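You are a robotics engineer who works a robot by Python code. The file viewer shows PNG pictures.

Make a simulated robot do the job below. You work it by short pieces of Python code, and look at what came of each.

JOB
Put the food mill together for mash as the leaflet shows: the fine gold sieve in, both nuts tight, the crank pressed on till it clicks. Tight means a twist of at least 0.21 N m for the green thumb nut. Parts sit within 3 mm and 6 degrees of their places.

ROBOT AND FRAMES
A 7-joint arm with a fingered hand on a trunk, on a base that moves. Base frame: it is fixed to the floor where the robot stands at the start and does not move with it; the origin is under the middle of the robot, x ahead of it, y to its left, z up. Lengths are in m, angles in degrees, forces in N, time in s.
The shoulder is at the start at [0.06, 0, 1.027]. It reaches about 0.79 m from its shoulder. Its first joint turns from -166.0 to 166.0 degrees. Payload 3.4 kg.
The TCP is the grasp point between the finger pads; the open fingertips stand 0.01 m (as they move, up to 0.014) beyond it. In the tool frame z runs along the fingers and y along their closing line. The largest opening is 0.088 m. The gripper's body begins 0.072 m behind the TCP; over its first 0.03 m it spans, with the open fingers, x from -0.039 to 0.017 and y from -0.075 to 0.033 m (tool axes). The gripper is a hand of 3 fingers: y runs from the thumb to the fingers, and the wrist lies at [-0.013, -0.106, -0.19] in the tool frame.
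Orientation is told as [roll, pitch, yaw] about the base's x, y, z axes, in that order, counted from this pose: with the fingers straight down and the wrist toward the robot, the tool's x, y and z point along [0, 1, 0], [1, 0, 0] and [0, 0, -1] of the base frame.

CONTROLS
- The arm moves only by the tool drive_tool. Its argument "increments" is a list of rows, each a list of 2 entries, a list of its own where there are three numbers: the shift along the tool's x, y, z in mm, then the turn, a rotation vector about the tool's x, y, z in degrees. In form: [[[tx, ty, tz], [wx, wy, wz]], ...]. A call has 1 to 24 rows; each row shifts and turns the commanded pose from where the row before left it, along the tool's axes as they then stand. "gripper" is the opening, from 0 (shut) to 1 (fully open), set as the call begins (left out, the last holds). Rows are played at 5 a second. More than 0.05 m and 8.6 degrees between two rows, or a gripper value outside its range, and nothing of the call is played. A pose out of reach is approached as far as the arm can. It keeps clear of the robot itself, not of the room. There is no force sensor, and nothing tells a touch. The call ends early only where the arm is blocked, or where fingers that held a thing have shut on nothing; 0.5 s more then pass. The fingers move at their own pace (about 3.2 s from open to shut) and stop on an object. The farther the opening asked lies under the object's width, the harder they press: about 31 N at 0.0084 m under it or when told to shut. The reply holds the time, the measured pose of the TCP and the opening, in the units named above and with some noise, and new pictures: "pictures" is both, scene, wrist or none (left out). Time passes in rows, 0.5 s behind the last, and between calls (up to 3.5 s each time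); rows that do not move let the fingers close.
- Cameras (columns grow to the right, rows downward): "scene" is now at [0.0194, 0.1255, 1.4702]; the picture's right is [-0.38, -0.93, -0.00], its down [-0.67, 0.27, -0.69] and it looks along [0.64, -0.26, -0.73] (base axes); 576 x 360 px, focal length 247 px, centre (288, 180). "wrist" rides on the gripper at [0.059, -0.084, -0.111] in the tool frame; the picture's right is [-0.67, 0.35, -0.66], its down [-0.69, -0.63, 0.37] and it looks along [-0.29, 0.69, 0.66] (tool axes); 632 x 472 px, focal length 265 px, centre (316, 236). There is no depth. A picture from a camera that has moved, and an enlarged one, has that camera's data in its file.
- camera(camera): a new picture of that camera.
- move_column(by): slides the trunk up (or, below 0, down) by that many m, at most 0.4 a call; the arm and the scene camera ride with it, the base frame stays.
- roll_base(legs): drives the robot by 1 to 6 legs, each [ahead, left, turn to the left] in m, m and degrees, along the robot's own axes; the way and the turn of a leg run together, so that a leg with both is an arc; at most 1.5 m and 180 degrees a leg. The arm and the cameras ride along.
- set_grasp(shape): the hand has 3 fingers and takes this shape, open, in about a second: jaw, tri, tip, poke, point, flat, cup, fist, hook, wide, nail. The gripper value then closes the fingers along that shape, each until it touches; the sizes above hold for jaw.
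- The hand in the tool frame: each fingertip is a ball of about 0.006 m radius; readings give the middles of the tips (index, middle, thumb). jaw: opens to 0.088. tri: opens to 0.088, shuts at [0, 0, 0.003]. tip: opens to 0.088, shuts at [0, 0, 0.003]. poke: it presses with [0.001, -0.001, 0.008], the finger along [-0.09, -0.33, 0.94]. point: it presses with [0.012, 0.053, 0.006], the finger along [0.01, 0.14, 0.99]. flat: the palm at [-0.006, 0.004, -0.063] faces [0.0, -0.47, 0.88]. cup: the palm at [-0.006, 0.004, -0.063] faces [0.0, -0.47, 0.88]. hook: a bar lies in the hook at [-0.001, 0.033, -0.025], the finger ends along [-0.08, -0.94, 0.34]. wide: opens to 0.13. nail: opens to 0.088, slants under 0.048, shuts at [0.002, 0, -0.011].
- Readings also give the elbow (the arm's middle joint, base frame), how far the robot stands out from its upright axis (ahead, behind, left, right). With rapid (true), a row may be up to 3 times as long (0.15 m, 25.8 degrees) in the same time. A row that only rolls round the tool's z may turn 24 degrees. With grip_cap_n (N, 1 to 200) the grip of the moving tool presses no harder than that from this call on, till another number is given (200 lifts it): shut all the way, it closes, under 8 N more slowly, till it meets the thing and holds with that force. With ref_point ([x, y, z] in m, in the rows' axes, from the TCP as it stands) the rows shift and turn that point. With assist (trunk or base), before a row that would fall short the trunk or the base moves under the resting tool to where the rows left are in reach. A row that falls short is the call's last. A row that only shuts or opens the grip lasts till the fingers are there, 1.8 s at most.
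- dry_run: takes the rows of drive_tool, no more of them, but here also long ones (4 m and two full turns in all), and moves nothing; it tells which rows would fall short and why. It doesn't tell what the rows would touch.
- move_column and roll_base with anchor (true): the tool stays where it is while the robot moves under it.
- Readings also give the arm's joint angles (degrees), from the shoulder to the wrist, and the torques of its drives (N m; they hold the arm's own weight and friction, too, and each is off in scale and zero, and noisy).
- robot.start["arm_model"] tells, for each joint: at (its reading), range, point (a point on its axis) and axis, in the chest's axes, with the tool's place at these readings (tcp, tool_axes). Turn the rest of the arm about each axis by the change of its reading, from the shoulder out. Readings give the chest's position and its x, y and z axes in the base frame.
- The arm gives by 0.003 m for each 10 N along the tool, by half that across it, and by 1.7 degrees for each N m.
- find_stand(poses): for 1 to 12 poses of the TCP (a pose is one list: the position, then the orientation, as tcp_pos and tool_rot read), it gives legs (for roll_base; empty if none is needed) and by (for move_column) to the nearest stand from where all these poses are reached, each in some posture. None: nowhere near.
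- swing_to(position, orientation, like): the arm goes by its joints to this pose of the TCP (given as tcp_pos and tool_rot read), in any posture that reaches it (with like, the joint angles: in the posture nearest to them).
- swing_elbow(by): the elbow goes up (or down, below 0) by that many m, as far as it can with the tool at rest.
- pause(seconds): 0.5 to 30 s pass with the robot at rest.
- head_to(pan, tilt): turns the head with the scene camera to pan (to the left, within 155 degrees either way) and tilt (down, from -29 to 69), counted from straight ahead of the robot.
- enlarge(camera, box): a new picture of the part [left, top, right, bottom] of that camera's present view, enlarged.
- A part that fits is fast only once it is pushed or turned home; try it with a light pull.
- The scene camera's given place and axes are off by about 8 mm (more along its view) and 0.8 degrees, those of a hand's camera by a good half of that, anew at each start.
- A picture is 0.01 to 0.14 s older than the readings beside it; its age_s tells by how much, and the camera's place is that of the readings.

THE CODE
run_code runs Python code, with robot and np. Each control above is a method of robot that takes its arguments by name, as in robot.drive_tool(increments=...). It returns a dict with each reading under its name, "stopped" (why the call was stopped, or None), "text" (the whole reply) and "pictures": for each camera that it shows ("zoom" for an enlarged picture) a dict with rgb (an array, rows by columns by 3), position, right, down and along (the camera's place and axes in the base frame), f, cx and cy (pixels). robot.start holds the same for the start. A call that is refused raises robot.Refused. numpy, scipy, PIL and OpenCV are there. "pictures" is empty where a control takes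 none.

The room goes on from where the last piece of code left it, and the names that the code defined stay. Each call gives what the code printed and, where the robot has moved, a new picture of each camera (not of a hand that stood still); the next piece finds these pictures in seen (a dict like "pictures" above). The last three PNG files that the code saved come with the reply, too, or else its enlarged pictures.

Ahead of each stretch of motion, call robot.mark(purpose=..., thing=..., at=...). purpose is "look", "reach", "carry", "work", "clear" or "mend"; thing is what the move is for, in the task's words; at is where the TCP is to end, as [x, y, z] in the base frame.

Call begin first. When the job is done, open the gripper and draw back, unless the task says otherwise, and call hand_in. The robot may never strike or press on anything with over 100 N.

Request:
begin()

```text
The code runs in /workdir/runs/start0.
time: 0.0
tcp_pos: [0.3502, -0.17, 1.1191]
tool_rot: [0.0, 0.0, 0.0]
finger_gap: 0.0874
shape: jaw
fingertips: [[0.0041, 0.0484, 0.0018], [-0.0094, 0.0501, 0.0039], [0.0004, -0.0497, 0.0007]]
joint angles: [-18.0, -30.0, -43.3, 110.3, -4.7, 58.3, -26.1]
joint torques: [0.07, -0.14, 1.47, -4.46, 0.18, -0.39, 0.07]
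elbow: [-0.0347, -0.0533, 1.2667]
trunk travel left (down, up): [-0.5, 0.09]
robot x, y, heading: [0.0, -0.001, 0.0]
stands out: [0.415, 0.245, 0.24, 0.236]
chest position: [-0.0014, -0.0, 1.0273]
chest axes: [[1.0, 0.0, 0.0008], [0.0, 1.0, -0.0002], [-0.0008, 0.0002, 1.0]]
head pan, tilt: [-22.1, 46.8]
at 0 s; pictures: scene, wrist
```

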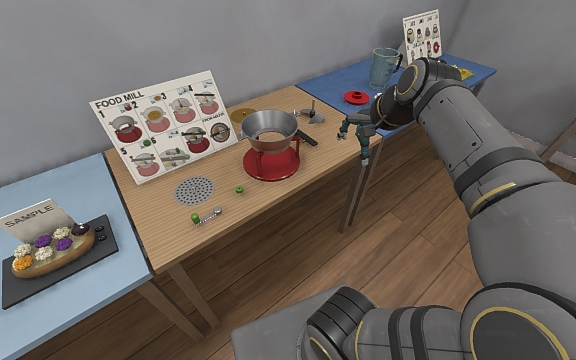

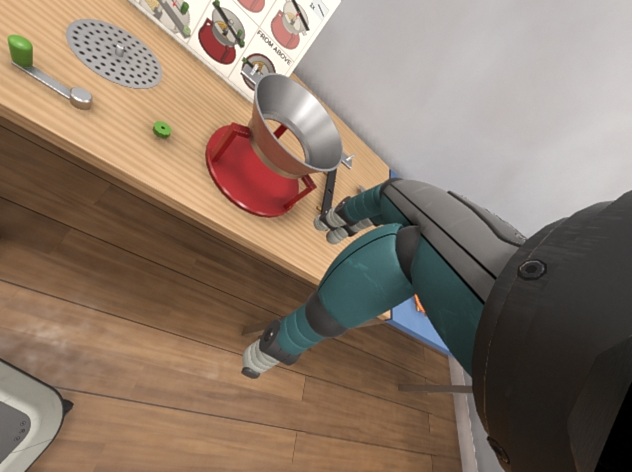

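```python
from PIL import Image
import json
def save(p,name,scale=1):
    im=Image.fromarray(np.asarray(p['rgb']).astype(np.uint8))
    if scale!=1: im=im.resize((int(im.width*scale),int(im.height*scale)),Image.LANCZOS)
    im.save(name)
print({k:v for k,v in robot.start.items() if k not in('pictures',)})
z1=robot.enlarge(camera='scene',box=[85,65,245,190])['pictures']['zoom']
print({k:v for k,v in z1.items() if k!='rgb'}, z1['rgb'].shape)
save(z1,'a.png')
z2=robot.enlarge(camera='scene',box=[220,85,340,190])['pictures']['zoom']
save(z2,'b.png')
z3=robot.enlarge(camera='scene',box=[165,165,261,235])['pictures']['zoom']
save(z3,'c.png')
```

```text
{'stopped': None, 'text': 'time: 0.0\ntcp_pos: [0.3502, -0.17, 1.1191]\ntool_rot: [0.0, 0.0, 0.0]\nfinger_gap: 0.0874\nshape: jaw\nfingertips: [[0.0041, 0.0484, 0.0018], [-0.0094, 0.0501, 0.0039], [0.0004, -0.0497, 0.0007]]\njoint angles: [-18.0, -30.0, -43.3, 110.3, -4.7, 58.3, -26.1]\njoint torques: [0.07, -0.14, 1.47, -4.46, 0.18, -0.39, 0.07]\nelbow: [-0.0347, -0.0533, 1.2667]\ntrunk travel left (down, up): [-0.5, 0.09]\nrobot x, y, heading: [0.0, -0.001, 0.0]\nstands out: [0.415, 0.245, 0.24, 0.236]\nchest position: [-0.0014, -0.0, 1.0273]\nchest axes: [[1.0, 0.0, 0.0008], [0.0, 1.0, -0.0002], [-0.0008, 0.0002, 1.0]]\nhead pan, tilt: [-22.1, 46.8]', 'time': 0.0, 'tcp_pos': [0.3502, -0.17, 1.1191], 'tool_rot': [0.0, 0.0, 0.0], 'finger_gap': 0.0874, 'shape': 'jaw', 'fingertips': [[0.0041, 0.0484, 0.0018], [-0.0094, 0.0501, 0.0039], [0.0004, -0.0497, 0.0007]], 'joint angles': [-18.0, -30.0, -43.3, 110.3, -4.7, 58.3, -26.1], 'joint torques': [0.07, -0.14, 1.47, -4.46, 0.18, -0.39, 0.07], 'elbow': [-0.0347, -0.0533, 1.2667], 'trunk travel left (down, up)': [-0.5, 0.09], 'robot x, y, heading': [0.0, -0.001, 0.0], 'stands out':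 [0.415, 0.245, 0.24, 0.236], 'chest position': [-0.0014, -0.0, 1.0273], 'chest axes': [[1.0, 0.0, 0.0008], [0.0, 1.0, -0.0002], [-0.0008, 0.0002, 1.0]], 'head pan, tilt': [-22.1, 46.8], 'arm_model': {'at': [-18.03, -29.96, -43.26, 110.29, -4.65, 58.33, -26.11], 'range': [[-164.0, 164.0], [-84.0, 118.0], [-147.0, 147.0], [2.0, 147.0], [-164.0, 164.0], [-115.0, 115.0], [-172.0, 172.0]], 'point': [[0.0607, -0.0002, -0.1532], [0.0608, -0.0002, 0.0003], [0.0238, -0.0123, 0.068], [-0.0348, -0.0562, 0.2384], [0.0517, -0.1038, 0.2745], [0.2474, -0.1828, 0.2829], [0.2895, -0.1828, 0.227]], 'axis': [[-0.0008, 0.0002, -1.0], [-0.3095, 0.9509, 0.0005], [-0.4741, -0.1548, 0.8668], [0.3394, 0.8762, 0.3421], [0.9264, -0.3744, 0.0398], [0.3515, 0.8979, 0.2648], [0.6012, 0.0003, -0.7991]], 'slides': [False, False, False, False, False, False, False], 'tcp': [0.3532, -0.1701, 0.093], 'tool_axes': [[-0.0001, 1.0, 0.0003], [1.0, 0.0001, -0.0008], [-0.0008, 0.0003, -1.0]]}}
{'position': array([0.0194, 0.1255, 1.4702]), 'right': array([-3.760e-01, -9.266e-01, -1.000e-04]), 'down': array([-0.6747,  0.2739, -0.6854]), 'along': array([ 0.6351, -0.2577, -0.7282]), 'f': 711.4, 'cx': 642.2, 'cy': 331.2, 'age_s': 0.126} (360, 576, 3)
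at 0 s; pictures: a.png, b.png, c.png
```

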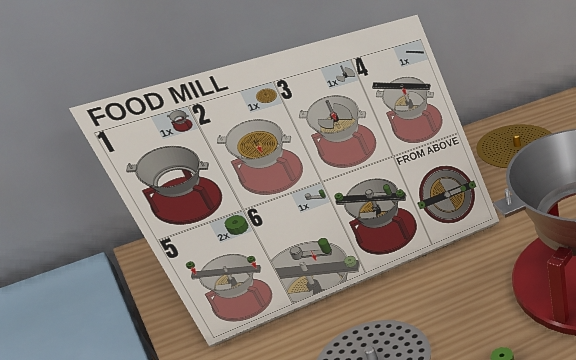

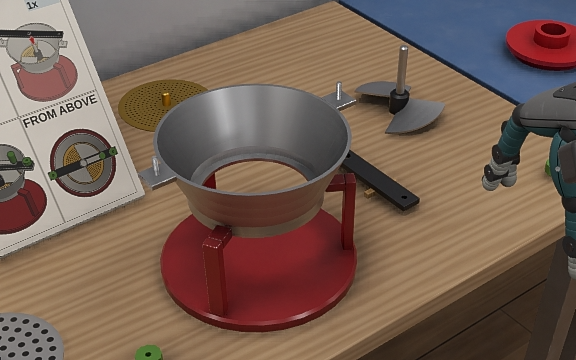

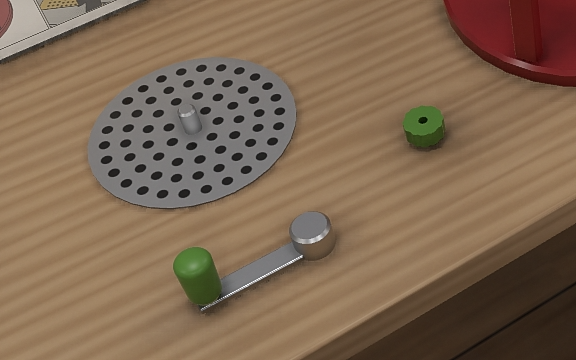

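```python
def zoom(cam,box):
    return robot.enlarge(camera=cam,box=box)['pictures']['zoom']
def tile(ps,name,cols=2,scale=1):
    ims=[np.asarray(p['rgb'] if isinstance(p,dict) else p).astype(np.uint8) for p in ps]
    h=max(i.shape[0] for i in ims); w=max(i.shape[1] for i in ims)
    rows=(len(ims)+cols-1)//cols
    out=np.zeros((rows*h,cols*w,3),np.uint8)
    for k,i in enumerate(ims):
        out[(k//cols)*h:(k//cols)*h+i.shape[0],(k%cols)*w:(k%cols)*w+i.shape[1]]=i
    im=Image.fromarray(out)
    if scale!=1: im=im.resize((int(im.width*scale),int(im.height*scale)),Image.LANCZOS)
    im.save(name)
ps=[zoom('scene',b) for b in ([102,102,174,147],[160,78,232,123],[120,138,192,183],[170,112,242,157])]
tile(ps,'a.png',2,1.5)
ps=[zoom('wrist',b) for b in ([130,0,250,90],[230,0,350,90],[200,30,300,105],[290,130,400,212])]
tile(ps,'b.png',2,1.2)
```

```text
at 0 s; pictures: a.png, b.png
```

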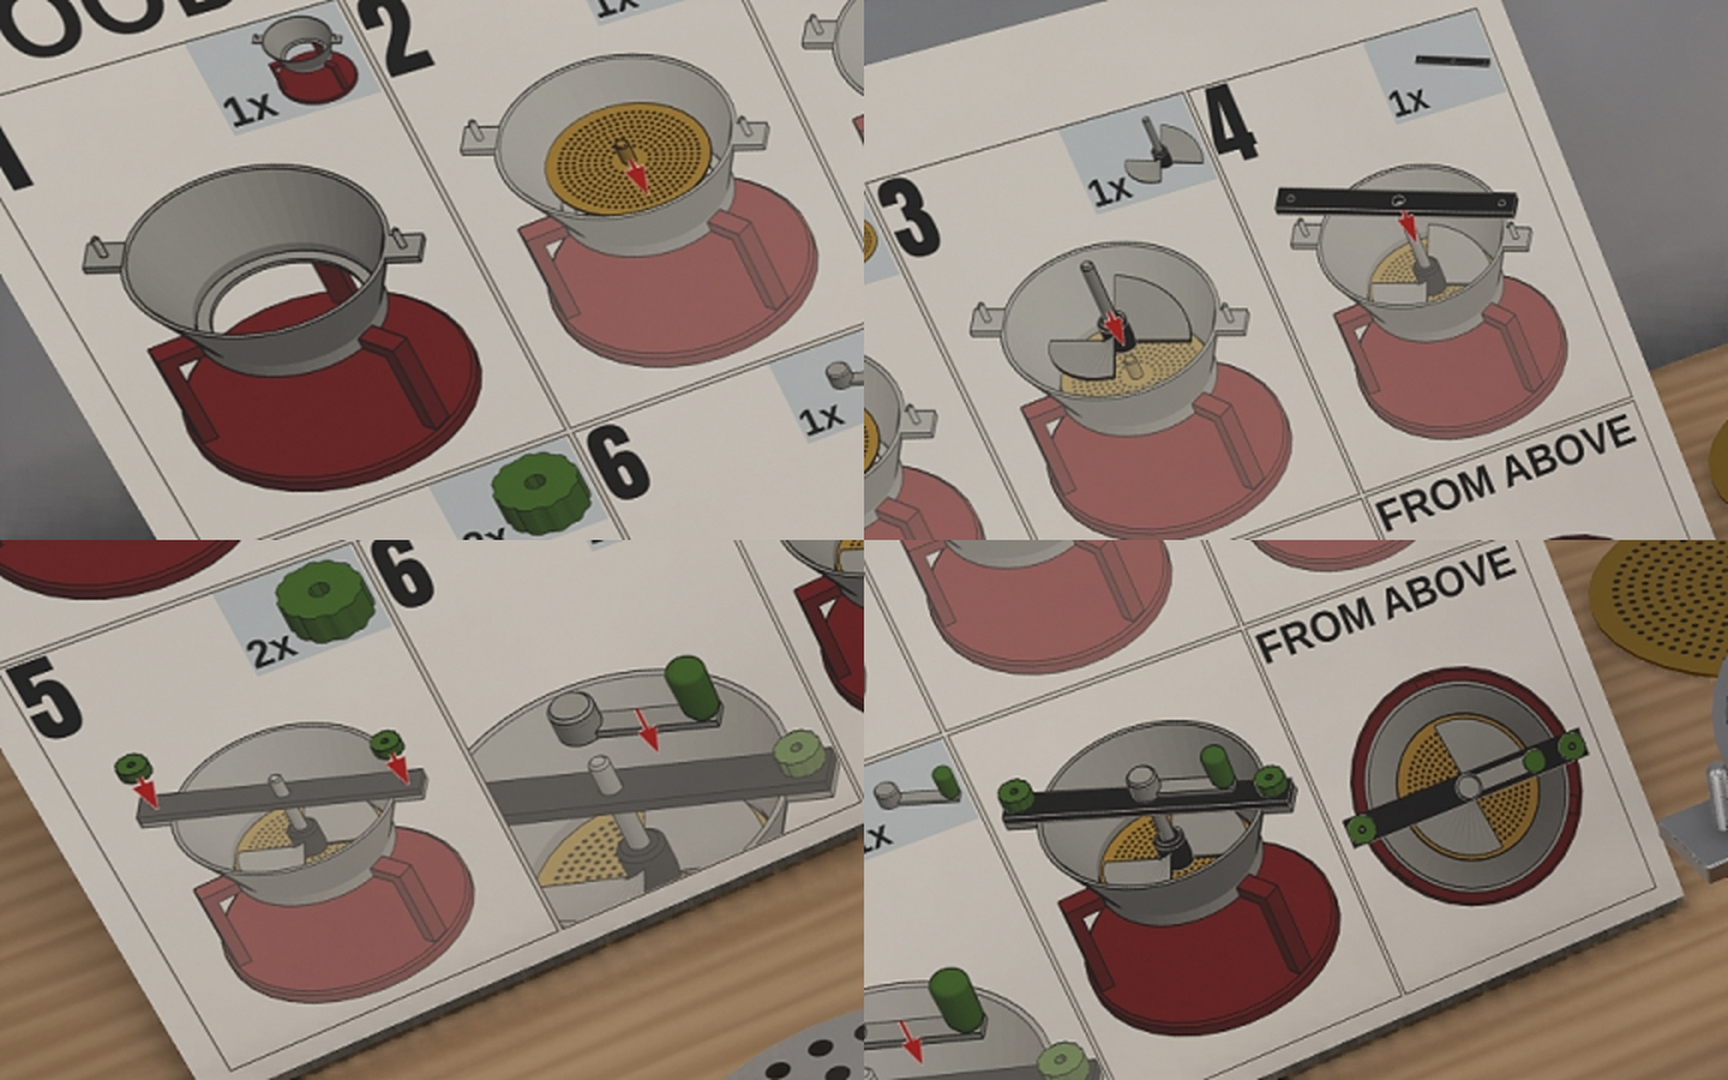

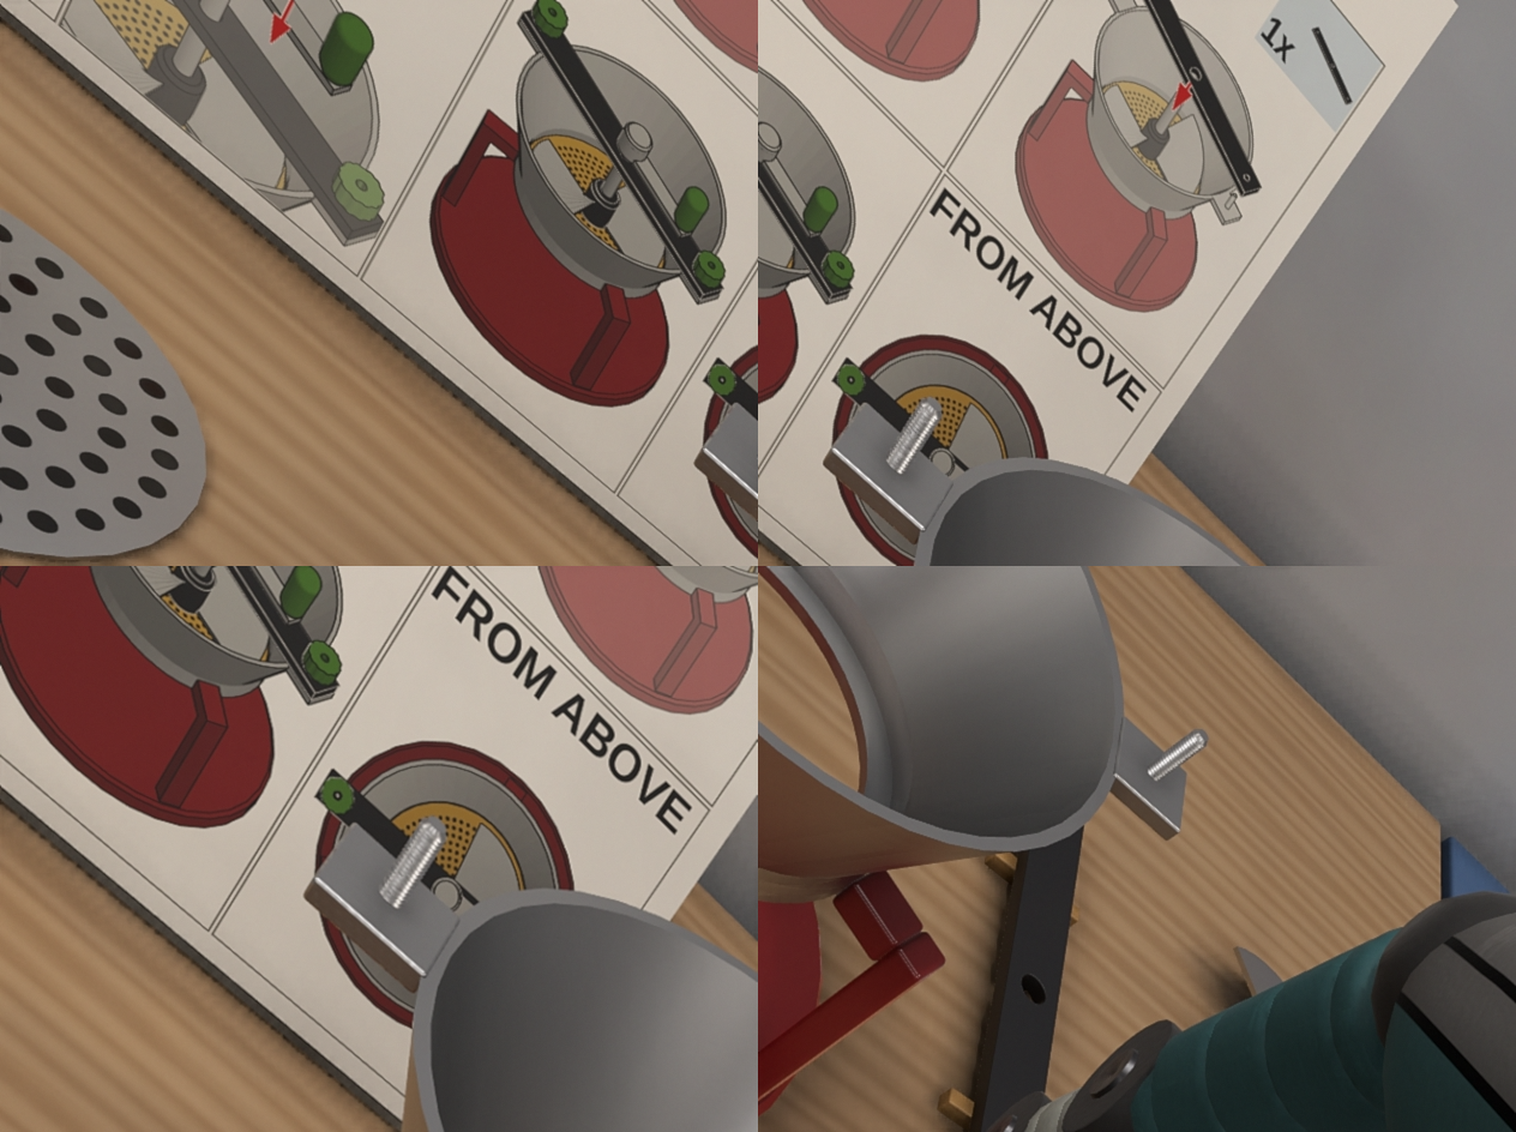

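```python
S0=robot.start['pictures']['scene']; W0=robot.start['pictures']['wrist']
print({k:v for k,v in W0.items() if k!='rgb'})
Z={}
Z['s_mill']=zoom('scene',[222,98,318,158])
Z['s_right']=zoom('scene',[280,92,376,152])
Z['s_base']=zoom('scene',[222,140,318,200])
save(Z['s_mill'],'a.png',2);save(Z['s_right'],'b.png',2);save(Z['s_base'],'c.png',2)
```

```text
{'position': array([ 0.2672, -0.1106,  1.2306]), 'right': array([ 0.3461, -0.6706,  0.6561]), 'down': array([-0.6295, -0.6846, -0.3675]), 'along': array([ 0.6957, -0.2858, -0.6591]), 'f': 264.9, 'cx': 316.0, 'cy': 236.0, 'age_s': 0.104}
at 0 s; pictures: a.png, b.png, c.png
```

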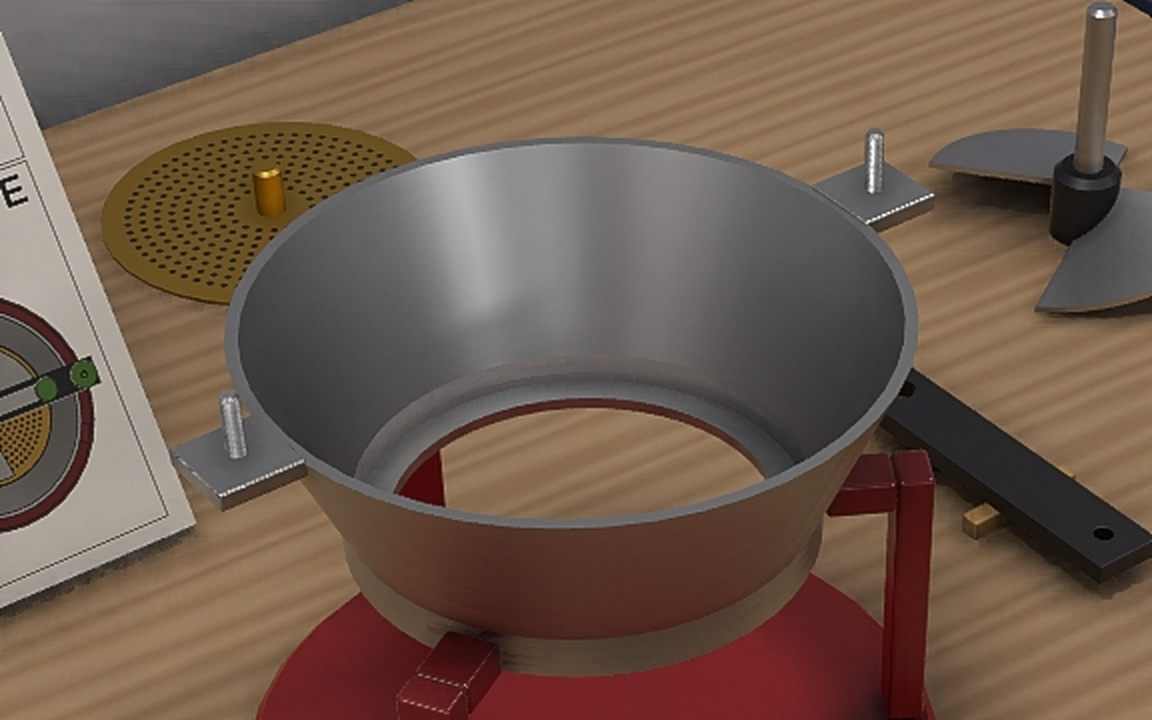

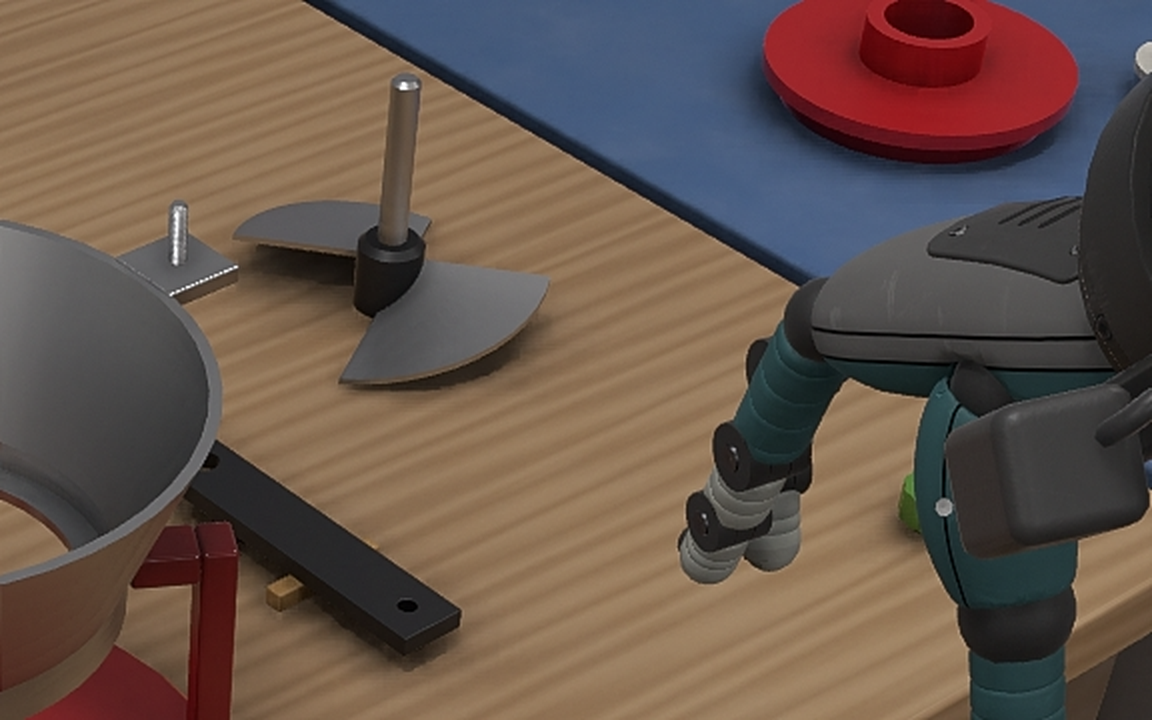

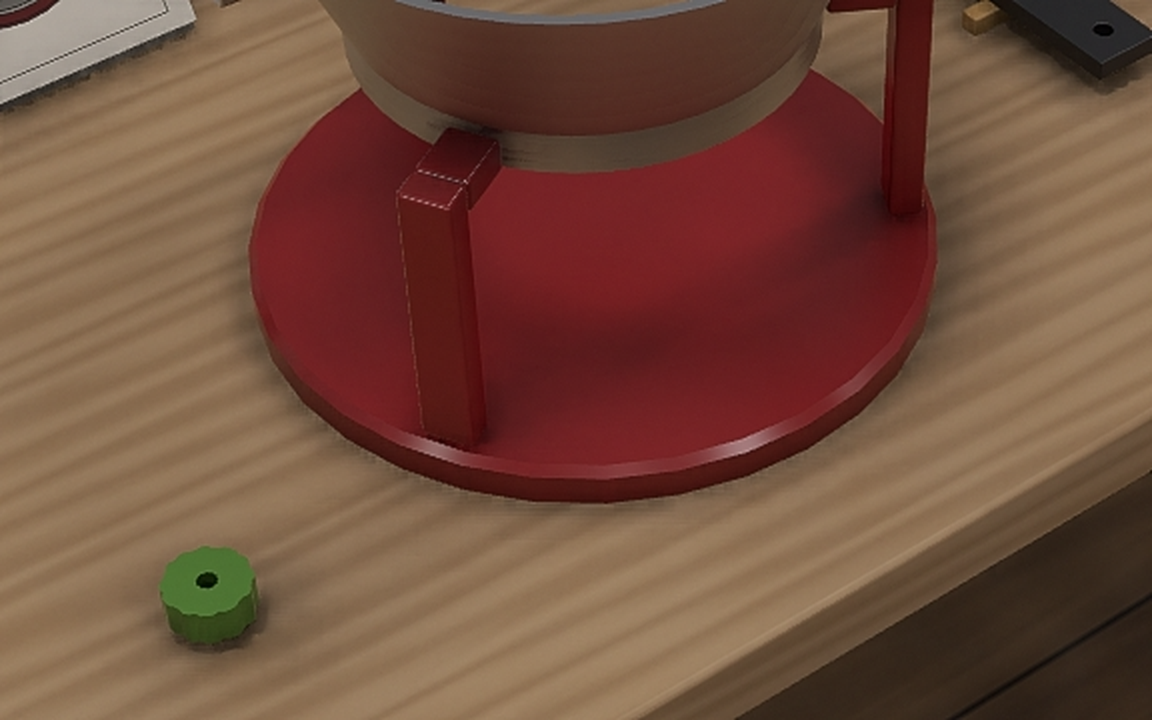

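```python
Z['w_mill']=zoom('wrist',[225,55,385,175])
Z['w_left']=zoom('wrist',[0,10,190,152])
Z['s_left']=zoom('scene',[160,170,256,230])
save(Z['w_mill'],'a.png',2);save(Z['w_left'],'b.png',2);save(Z['s_left'],'c.png',2)
for k in Z: print(k,Z[k]['f'],Z[k]['cx'],Z[k]['cy'],Z[k]['rgb'].shape)
```

```text
s_mill 1482.1 396.0 492.0 (360, 576, 3)
s_right 1482.1 48.0 528.0 (360, 576, 3)
s_base 1482.1 396.0 240.0 (360, 576, 3)
w_mill 1041.9 359.3 711.9 (472, 632, 3)
w_left 880.5 1050.4 751.2 (472, 632, 3)
s_left 1482.1 768.0 60.0 (360, 576, 3)
at 0 s; pictures: a.png, b.png, c.png
```

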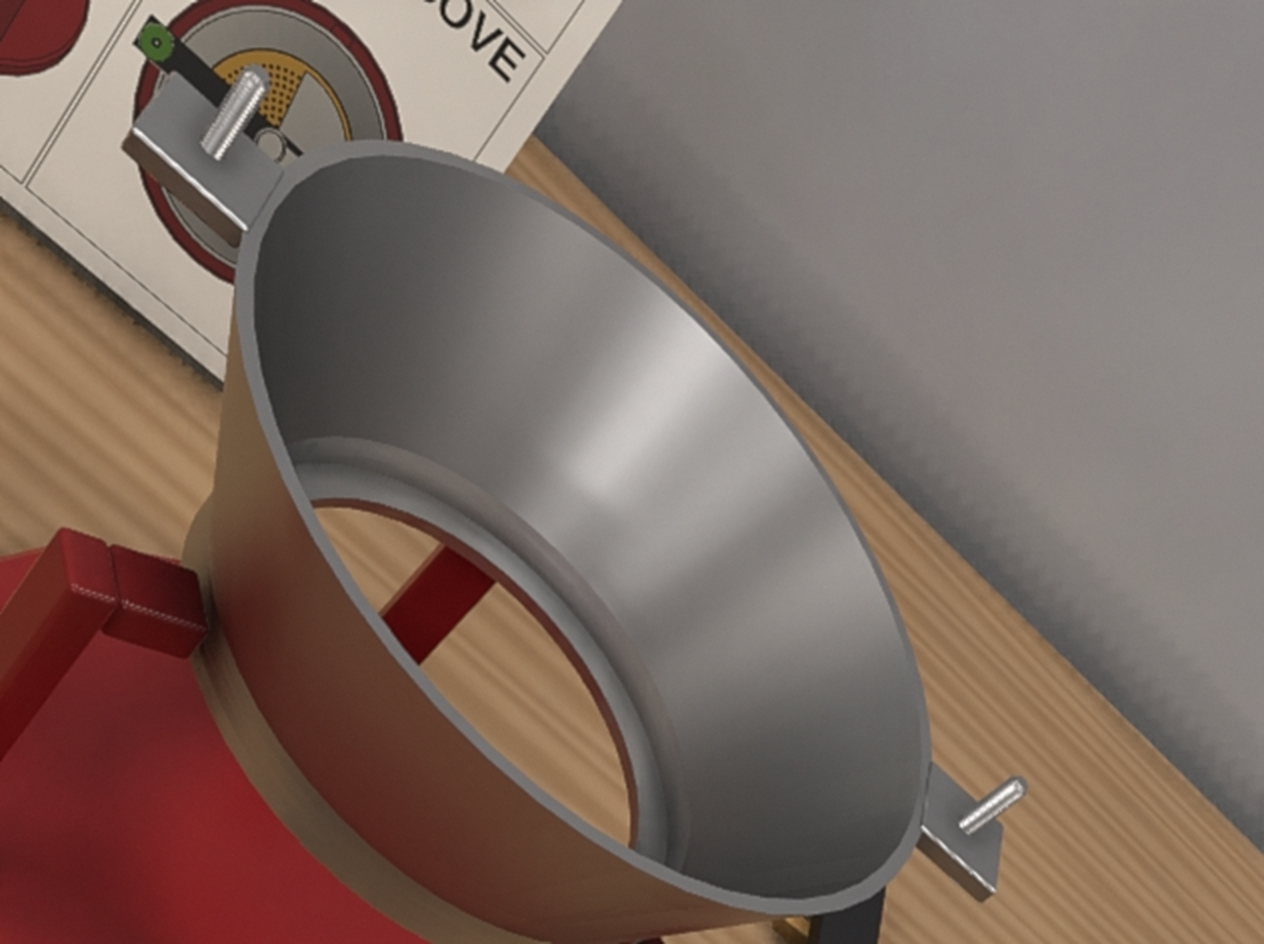

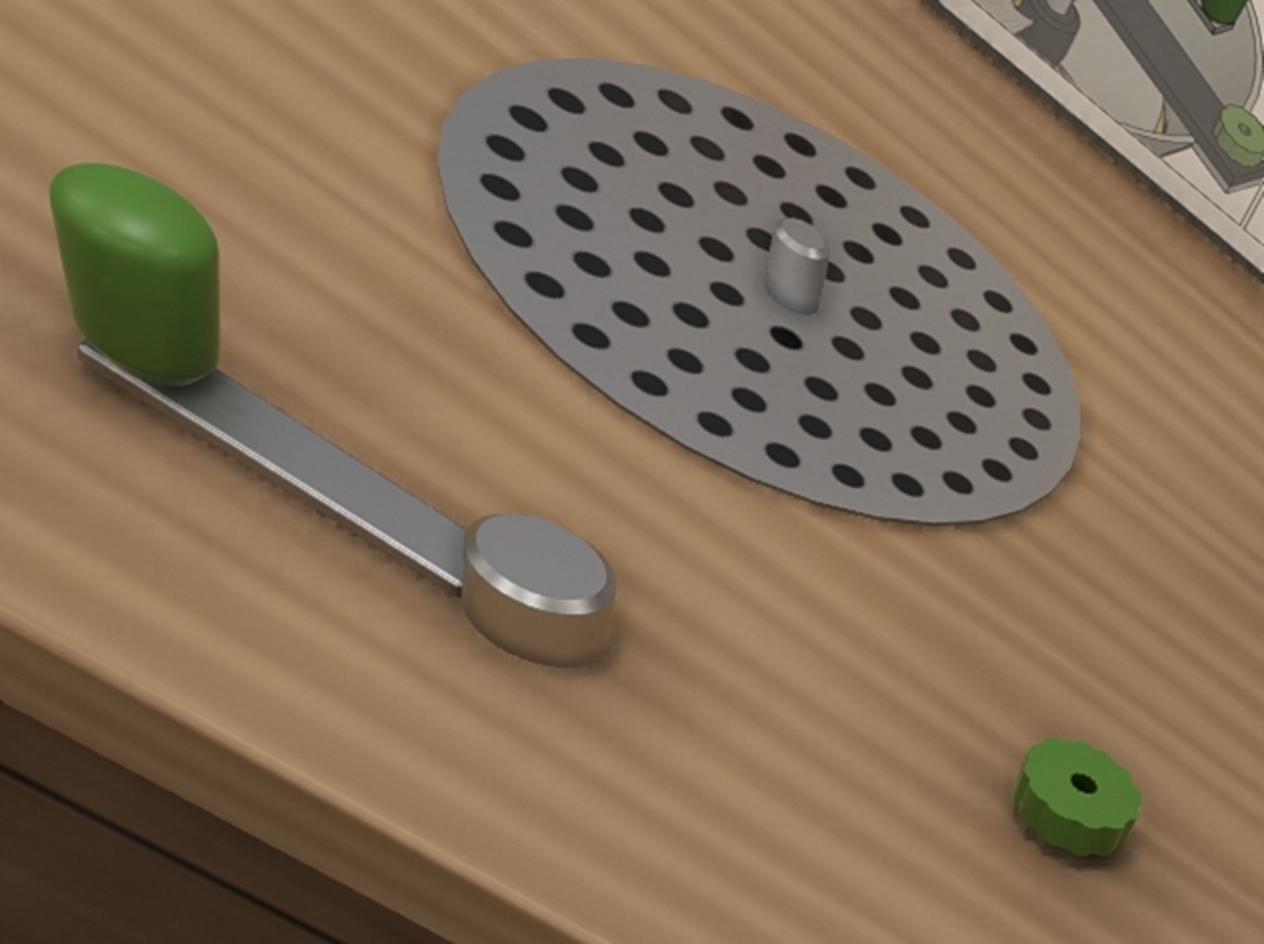

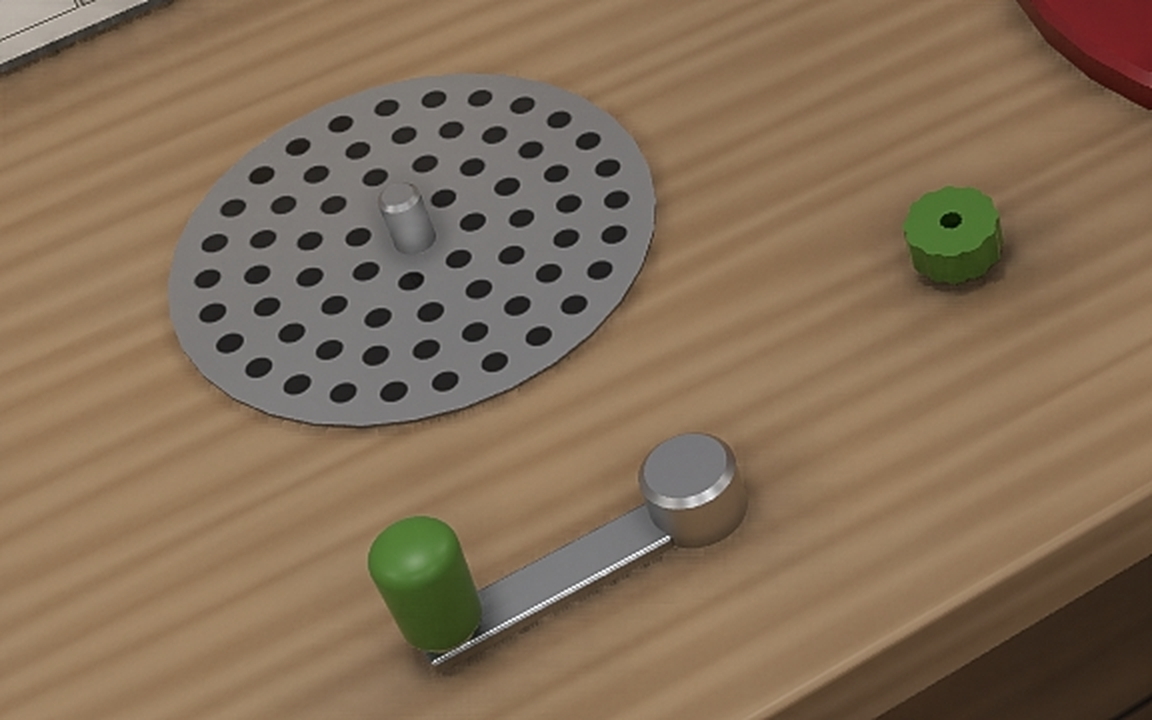

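```python
np.set_printoptions(precision=4,suppress=True,linewidth=150)
from scipy.spatial.transform import Rotation as Rot
def camR(p): 
    R=np.array([p['right'],p['down'],p['along']],float).T
    u,s,vt=np.linalg.svd(R); return u@vt
def ray(p,uv,s=1):
    d=camR(p)@np.array([(uv[0]/s-p['cx'])/p['f'],(uv[1]/s-p['cy'])/p['f'],1.0])
    return np.array(p['position'],float),d/np.linalg.norm(d)
def tri(rays):
    A=np.zeros((3,3));b=np.zeros(3)
    for o,d in rays:
        M=np.eye(3)-np.outer(d,d);A+=M;b+=M@o
    X=np.linalg.solve(A,b)
    return X,[round(1000*float(np.linalg.norm((np.eye(3)-np.outer(d,d))@(X-o))),1) for o,d in rays]
def onz(r,z):
    o,d=r; return o+d*(z-o[2])/d[2]
def proj(p,X,s=1):
    c=(np.asarray(X,float)-np.array(p['position']))@camR(p)
    return np.stack([p['cx']+p['f']*c[...,0]/c[...,2],p['cy']+p['f']*c[...,1]/c[...,2]],-1)*s
F={'studL_top':[('s_mill',(229,396)),('w_mill',(254,78))],
'studL_base':[('s_mill',(236,455)),('w_mill',(213,149))],
'studR_top':[('s_mill',(875,132)),('w_mill',(1020,785))],
'studR_base':[('s_mill',(874,191)),('w_mill',(966,826))],
'nut1':[('s_left',(950,220)),('w_left',(1083,783))],
'hub':[('s_left',(687,466)),('w_left',(541,557))],
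'coarsepin':[('s_left',(399,194)),('w_left',(801,235))],
'hole':[('s_left',(411,281)),('w_left',(786,338))],
}
for k,v in F.items():
    print(k,*tri([ray(Z[a],b,2) for a,b in v]))
```

```text
studL_top [0.6935 0.0165 0.9947] [0.3, 0.3]
studL_base [0.6957 0.0167 0.9749] [0.6, 0.6]
studR_top [ 0.7518 -0.1992  0.9962] [1.3, 1.3]
studR_base [ 0.7495 -0.1985  0.9784] [2.1, 2.1]
nut1 [0.6204 0.0685 0.8133] [0.4, 0.4]
hub [0.5559 0.1575 0.8169] [0.3, 0.3]
coarsepin [0.6837 0.2166 0.8209] [0.0, 0.0]
hole [0.6949 0.2246 0.7746] [1.4, 1.4]
at 0 s; pictures: none, as the robot has not moved
```

```python
print('gold pin top',onz(ray(Z['s_mill'],(268,172),2),0.821),'base',onz(ray(Z['s_mill'],(271,210),2),0.803))
print('gold L edge',onz(ray(Z['s_mill'],(101,225),2),0.803),'pin sides',onz(ray(Z['s_mill'],(254,180),2),0.818),onz(ray(Z['s_mill'],(283,178),2),0.818))
print('paddle base',onz(ray(Z['s_right'],(386,300),2),0.80))
for z in (0.88,0.9,0.92): print('paddle top',onz(ray(Z['s_right'],(406,81),2),z))
print('bar near hole',onz(ray(Z['s_right'],(407,605),2),0.816),'mid',onz(ray(Z['s_right'],(206,460),2),0.816))
print('nut2',onz(ray(Z['s_right'],(930,490),2),0.813))
for uv in [(104,153),(152,272),(297,86),(356,157),(137,185),(238,142),(200,246)]: print(uv,onz(ray(S0,uv),0.80))
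print('base plate', [onz(ray(Z['s_base'],uv,2),0.807) for uv in [(250,255),(937,240),(590,475)]])
print('coarse', [onz(ray(Z['s_left'],uv,2),0.803) for uv in [(168,290),(656,205),(360,424),(470,73)]])
print('nut', [onz(ray(Z['s_left'],uv,2),0.813) for uv in [(904,228),(1000,215)]])
print('hub', [onz(ray(Z['s_left'],uv,2),0.815) for uv in [(639,480),(738,462)]])
print('knob base', [onz(ray(Z['s_left'],uv,2),0.806) for uv in [(442,618)]])
print(robot.find_stand(poses=[[0.95,-0.1,0.815,0,0,0],[0.72,-0.09,1.1,0,0,0],[0.556,0.157,0.81,0,0,0],[0.82,-0.33,0.9,0,0,0],[0.6,-0.4,0.81,0,0,0]]))
```

```text
gold pin top [ 1.0843 -0.0774  0.821 ] base [ 1.0853 -0.0766  0.803 ]
gold L edge [ 1.1005 -0.0095  0.803 ] pin sides [ 1.0855 -0.0715  0.818 ] [ 1.0825 -0.0828  0.818 ]
paddle base [ 0.9524 -0.3809  0.8   ]
paddle top [ 0.9793 -0.3965  0.88  ]
paddle top [ 0.9468 -0.3788  0.9   ]
paddle top [ 0.9143 -0.3611  0.92  ]
bar near hole [ 0.7516 -0.2903  0.816 ] mid [ 0.858  -0.2592  0.816 ]
nut2 [ 0.7435 -0.5024  0.813 ]
(104, 153) [1.0341 0.5386 0.8   ]
(152, 272) [0.4221 0.3671 0.8   ]
(297, 86) [ 1.2788 -0.4419  0.8   ]
(356, 157) [ 0.619  -0.4175  0.8   ]
(137, 185) [0.7884 0.4094 0.8   ]
(238, 142) [0.8966 0.0047 0.8   ]
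(200, 246) [0.4524 0.2326 0.8   ]
base plate [array([0.76  , 0.0186, 0.807 ]), array([ 0.6813, -0.1951,  0.807 ]), array([ 0.6232, -0.0524,  0.807 ])]
coarse [array([0.6888, 0.2869, 0.803 ]), array([0.6684, 0.148 , 0.803 ]), array([0.617 , 0.2408, 0.803 ]), array([0.7459, 0.1917, 0.803 ])]
nut [array([0.6221, 0.0818, 0.813 ]), array([0.6165, 0.0542, 0.813 ])]
hub [array([0.558 , 0.1707, 0.815 ]), array([0.5539, 0.1445, 0.815 ])]
knob base [array([0.5397, 0.2281, 0.806 ])]
{'stopped': None, 'text': 'legs: [[0.3, -0.15, 0.0]]\nby: 0.0', 'legs': [[0.3, -0.15, 0.0]], 'by': 0.0, 'pictures': {}}
at 0 s; pictures: scene, wrist
```

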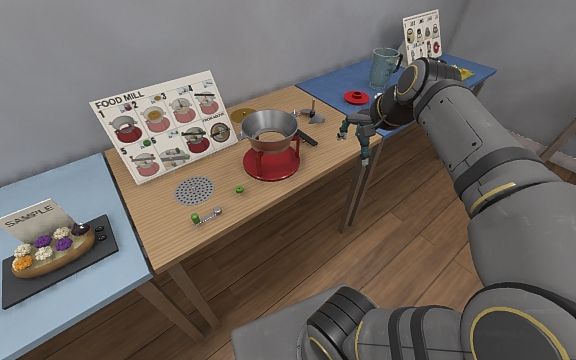

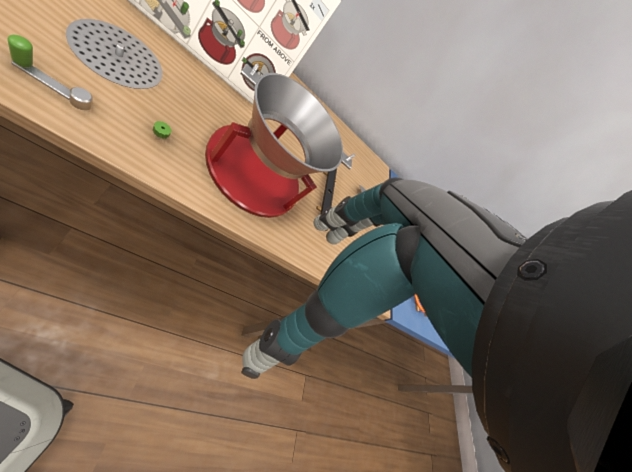

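```python
AM=robot.start['arm_model']
q_at=np.radians(AM['at']); QR=np.radians(AM['range']); PT=np.array(AM['point']); AX=np.array(AM['axis']); AX/=np.linalg.norm(AX,axis=1)[:,None]
TCP0=np.array(AM['tcp']); RT0=np.array(AM['tool_axes']).T
R0=np.array([[0,1,0],[1,0,0],[0,0,-1.]]).T
def rpy2R(r): return Rot.from_euler('xyz',r,degrees=True).as_matrix()@R0
def R2rpy(R): return Rot.from_matrix(R@R0.T).as_euler('xyz',degrees=True)
def rod(a,t):
    K=np.array([[0,-a[2],a[1]],[a[2],0,-a[0]],[-a[1],a[0],0]]); return np.eye(3)+np.sin(t)*K+(1-np.cos(t))*K@K
def fk(q):
    R=np.eye(3);t=np.zeros(3);P=[];A=[]
    for i in range(7):
        P.append(R@PT[i]+t);A.append(R@AX[i])
        Ri=rod(AX[i],q[i]-q_at[i]); t=R@(PT[i]-Ri@PT[i])+t; R=R@Ri
    return R@TCP0+t,R@RT0,np.array(P),np.array(A)
def jac(q):
    p,R,P,A=fk(q); return np.vstack([np.cross(A,p-P).T,A.T]),p,R,P
def ik(p,R,q,it=60):
    q=q.copy()
    for _ in range(it):
        J,pp,RR,P=jac(q)
        e=np.r_[p-pp,0.3*Rot.from_matrix(R@RR.T).as_rotvec()]; J[3:]*=0.3
        if np.linalg.norm(e)<2e-4: break
        mid=QR.mean(1);half=(QR[:,1]-QR[:,0])/2
        w=np.clip(1-((q-mid)/half)**6,0.02,1)
        Jw=J*w
        dq=w*(Jw.T@np.linalg.solve(Jw@Jw.T+1e-4*np.eye(6),e))
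        dq*=min(1,0.25/np.abs(dq).max())
        q=np.clip(q+dq,QR[:,0],QR[:,1])
    return q,np.linalg.norm(e)
p,R,P,A=fk(np.zeros(7)); print(p,'\n',P,'\n',A)
for z in (0.8,0.87,0.3):
    print(z,[onz(ray(S0,uv),z) for uv in [(231,331),(342,282),(238,359)]])
for z in (0.1,0.2,0.3): print([onz(ray(W0,uv),z) for uv in [(0,360),(60,395),(60,430),(35,470)]])
save(zoom('scene',[200,230,420,360]),'a.png',1.5)
save(zoom('wrist',[0,320,200,470]),'b.png',1)
```

```text
[0.0912 0.0122 0.7866] 
 [[ 0.0607 -0.0002 -0.1532]
 [ 0.0608 -0.0002  0.0003]
 [ 0.0609 -0.0002  0.0784]
 [ 0.0953 -0.0003  0.2606]
 [ 0.0612 -0.0004  0.3601]
 [ 0.0614 -0.0004  0.5713]
 [ 0.0614 -0.0004  0.6413]] 
 [[-0.0008  0.0002 -1.    ]
 [ 0.      1.      0.0003]
 [ 0.0009 -0.0003  1.    ]
 [-0.0001  1.      0.0003]
 [ 0.0009 -0.0003  1.    ]
 [-0.      1.      0.0003]
 [ 0.0008 -0.0003  1.    ]]
0.8 [array([0.2002, 0.1977, 0.8   ]), array([ 0.2012, -0.1046,  0.8   ]), array([0.141 , 0.1957, 0.8   ])]
0.87 [array([0.1813, 0.1902, 0.87  ]), array([ 0.1822, -0.0805,  0.87  ]), array([0.1283, 0.1884, 0.87  ])]
0.3 [array([0.335 , 0.2516, 0.3   ]), array([ 0.3368, -0.2762,  0.3   ]), array([0.2318, 0.2482, 0.3   ])]
[array([0.2588, 0.0251, 0.1   ]), array([ 0.2547, -0.1469,  0.1   ]), array([ 0.1949, -0.2113,  0.1   ]), array([ 0.114 , -0.2312,  0.1   ])]
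[array([0.2596, 0.0131, 0.2   ]), array([ 0.2558, -0.1437,  0.2   ]), array([ 0.2013, -0.2024,  0.2   ]), array([ 0.1276, -0.2205,  0.2   ])]
[array([0.2603, 0.0011, 0.3   ]), array([ 0.2569, -0.1405,  0.3   ]), array([ 0.2077, -0.1935,  0.3   ]), array([ 0.1411, -0.2099,  0.3   ])]
at 0 s; pictures: a.png, b.png
```

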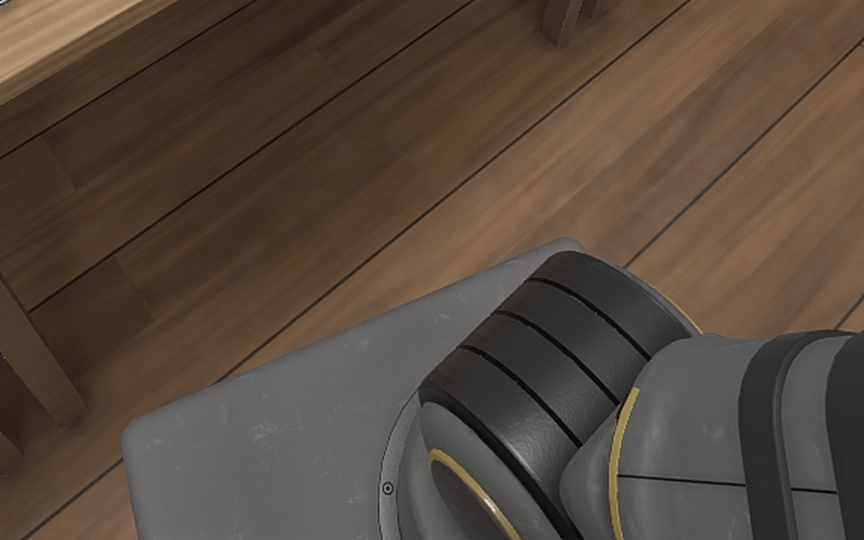

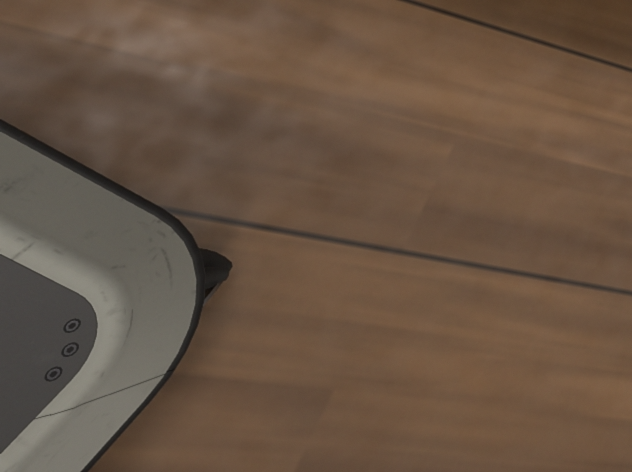

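```python
th=np.radians(14.1); U=np.array([np.cos(th),np.sin(th),0]); V=np.array([-np.sin(th),np.cos(th),0]); ZZ=np.array([0,0,1.])
def uvz(p): return np.array([np.dot(p,U),np.dot(p,V),p[2]])
def xyz(u,v,z): return u*U+v*V+z*ZZ
for poses in ([[1.085,-0.077,0.815,0,0,14]],[[1.11,-0.077,0.815,0,0,14]],[[1.15,-0.077,0.815,0,0,14]],[[1.25,-0.077,0.815,0,0,14]],[[1.085,-0.077,0.815,0,0,14],[0.722,-0.09,1.0,0,0,14],[0.952,-0.381,0.885,0,0,0],[0.858,-0.259,0.812,0,0,106],[0.556,0.157,0.81,0,0,13],[0.7435,-0.502,0.81,0,0,-30]]):
    r=robot.find_stand(poses=poses); print(r['text'].replace('\n',' '))
save(zoom('scene',[130,140,400,330]),'a.png',2)
```

```text
legs: [[0.525, -0.15, 0.0]] by: -0.2
legs: [[0.525, -0.15, 0.0]] by: -0.2
legs: [[0.6, -0.3, 0.0], [0.0, 0.0, 15.0]] by: -0.2
legs: [[0.6, -0.15, 0.0], [0.0, 0.0, 30.0]] by: -0.2
legs: [[0.525, -0.225, 0.0]] by: -0.2
at 0 s; pictures: scene, wrist, a.png
```

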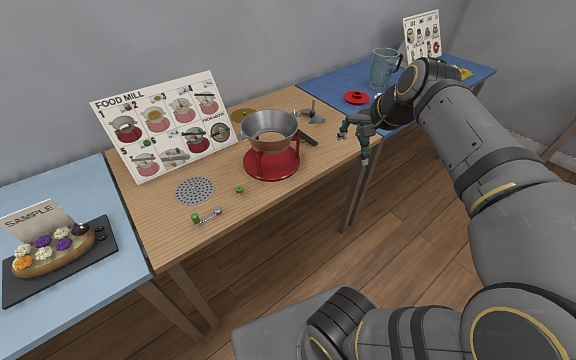

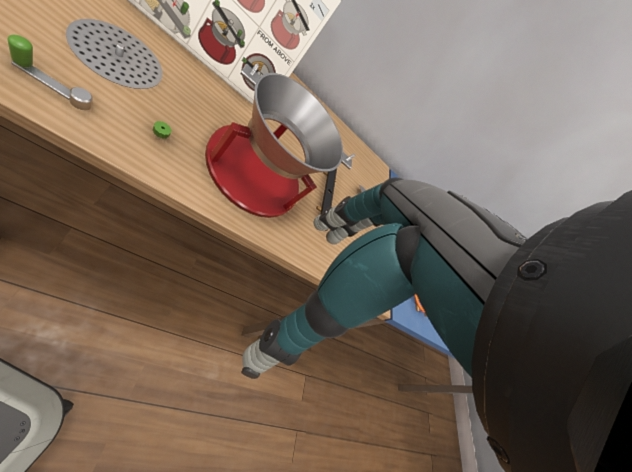

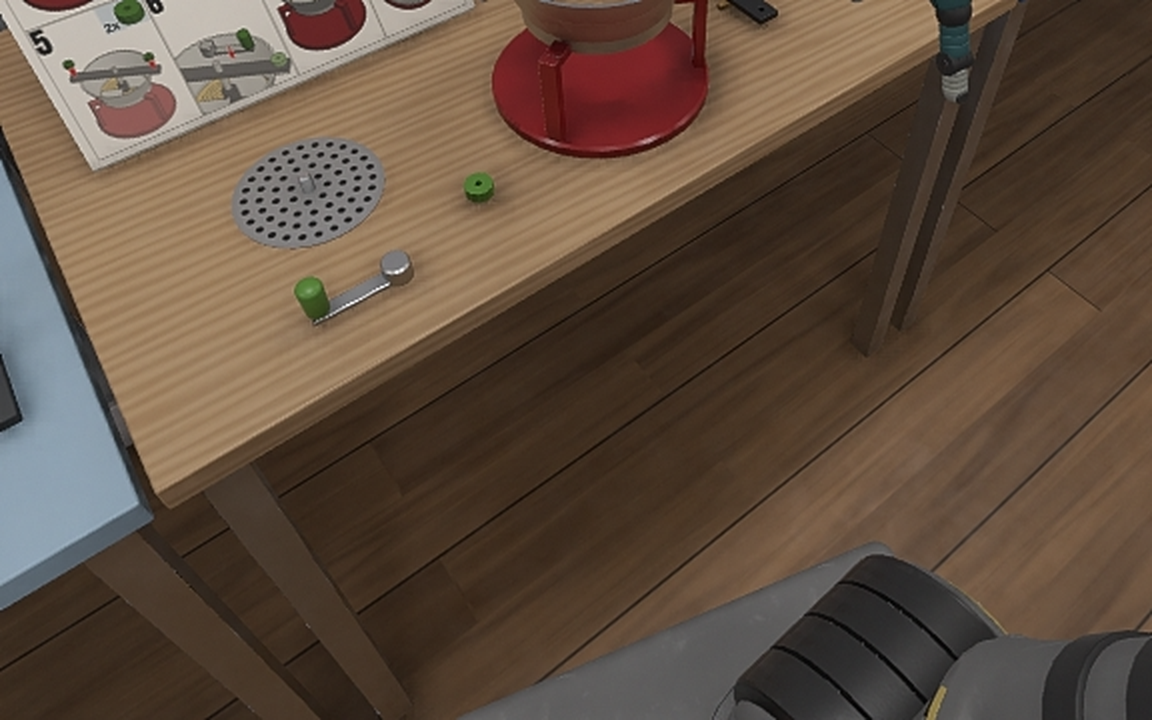

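```python
Z['plate']=zoom('scene',[270,285,390,360]); save(Z['plate'],'a.png',2)
Z['edge']=zoom('scene',[130,140,400,330])
for uv in [(155,486),(600,232),(1000,2)]: print(uvz(onz(ray(Z['edge'],uv,2),0.80)))
for uv in [(868,355),(405,718)]: print('leg',uvz(onz(ray(Z['edge'],uv,2),0.0)))
# leaflet corners
Z['leaf']=z1
for uv in [(208,345),(497,223)]: print('leaf bottom',uvz(onz(ray(z1,uv),0.80)))
Z['w_leaf']=zoom('wrist',[220,0,380,120]); save(Z['w_leaf'],'b.png',1.5)
Z['s_leaf']=zoom('scene',[170,65,266,125]); save(Z['s_leaf'],'c.png',2)
```

```text
[0.5066 0.2459 0.8   ]
[ 0.5114 -0.1497  0.8   ]
[ 0.5203 -0.7104  0.8   ]
leg [ 0.546  -0.7006 -0.    ]
leg [ 0.5131  0.2176 -0.    ]
leaf bottom [0.8649 0.2041 0.8   ]
leaf bottom [ 0.8691 -0.211   0.8   ]
at 0 s; pictures: a.png, b.png, c.png
```

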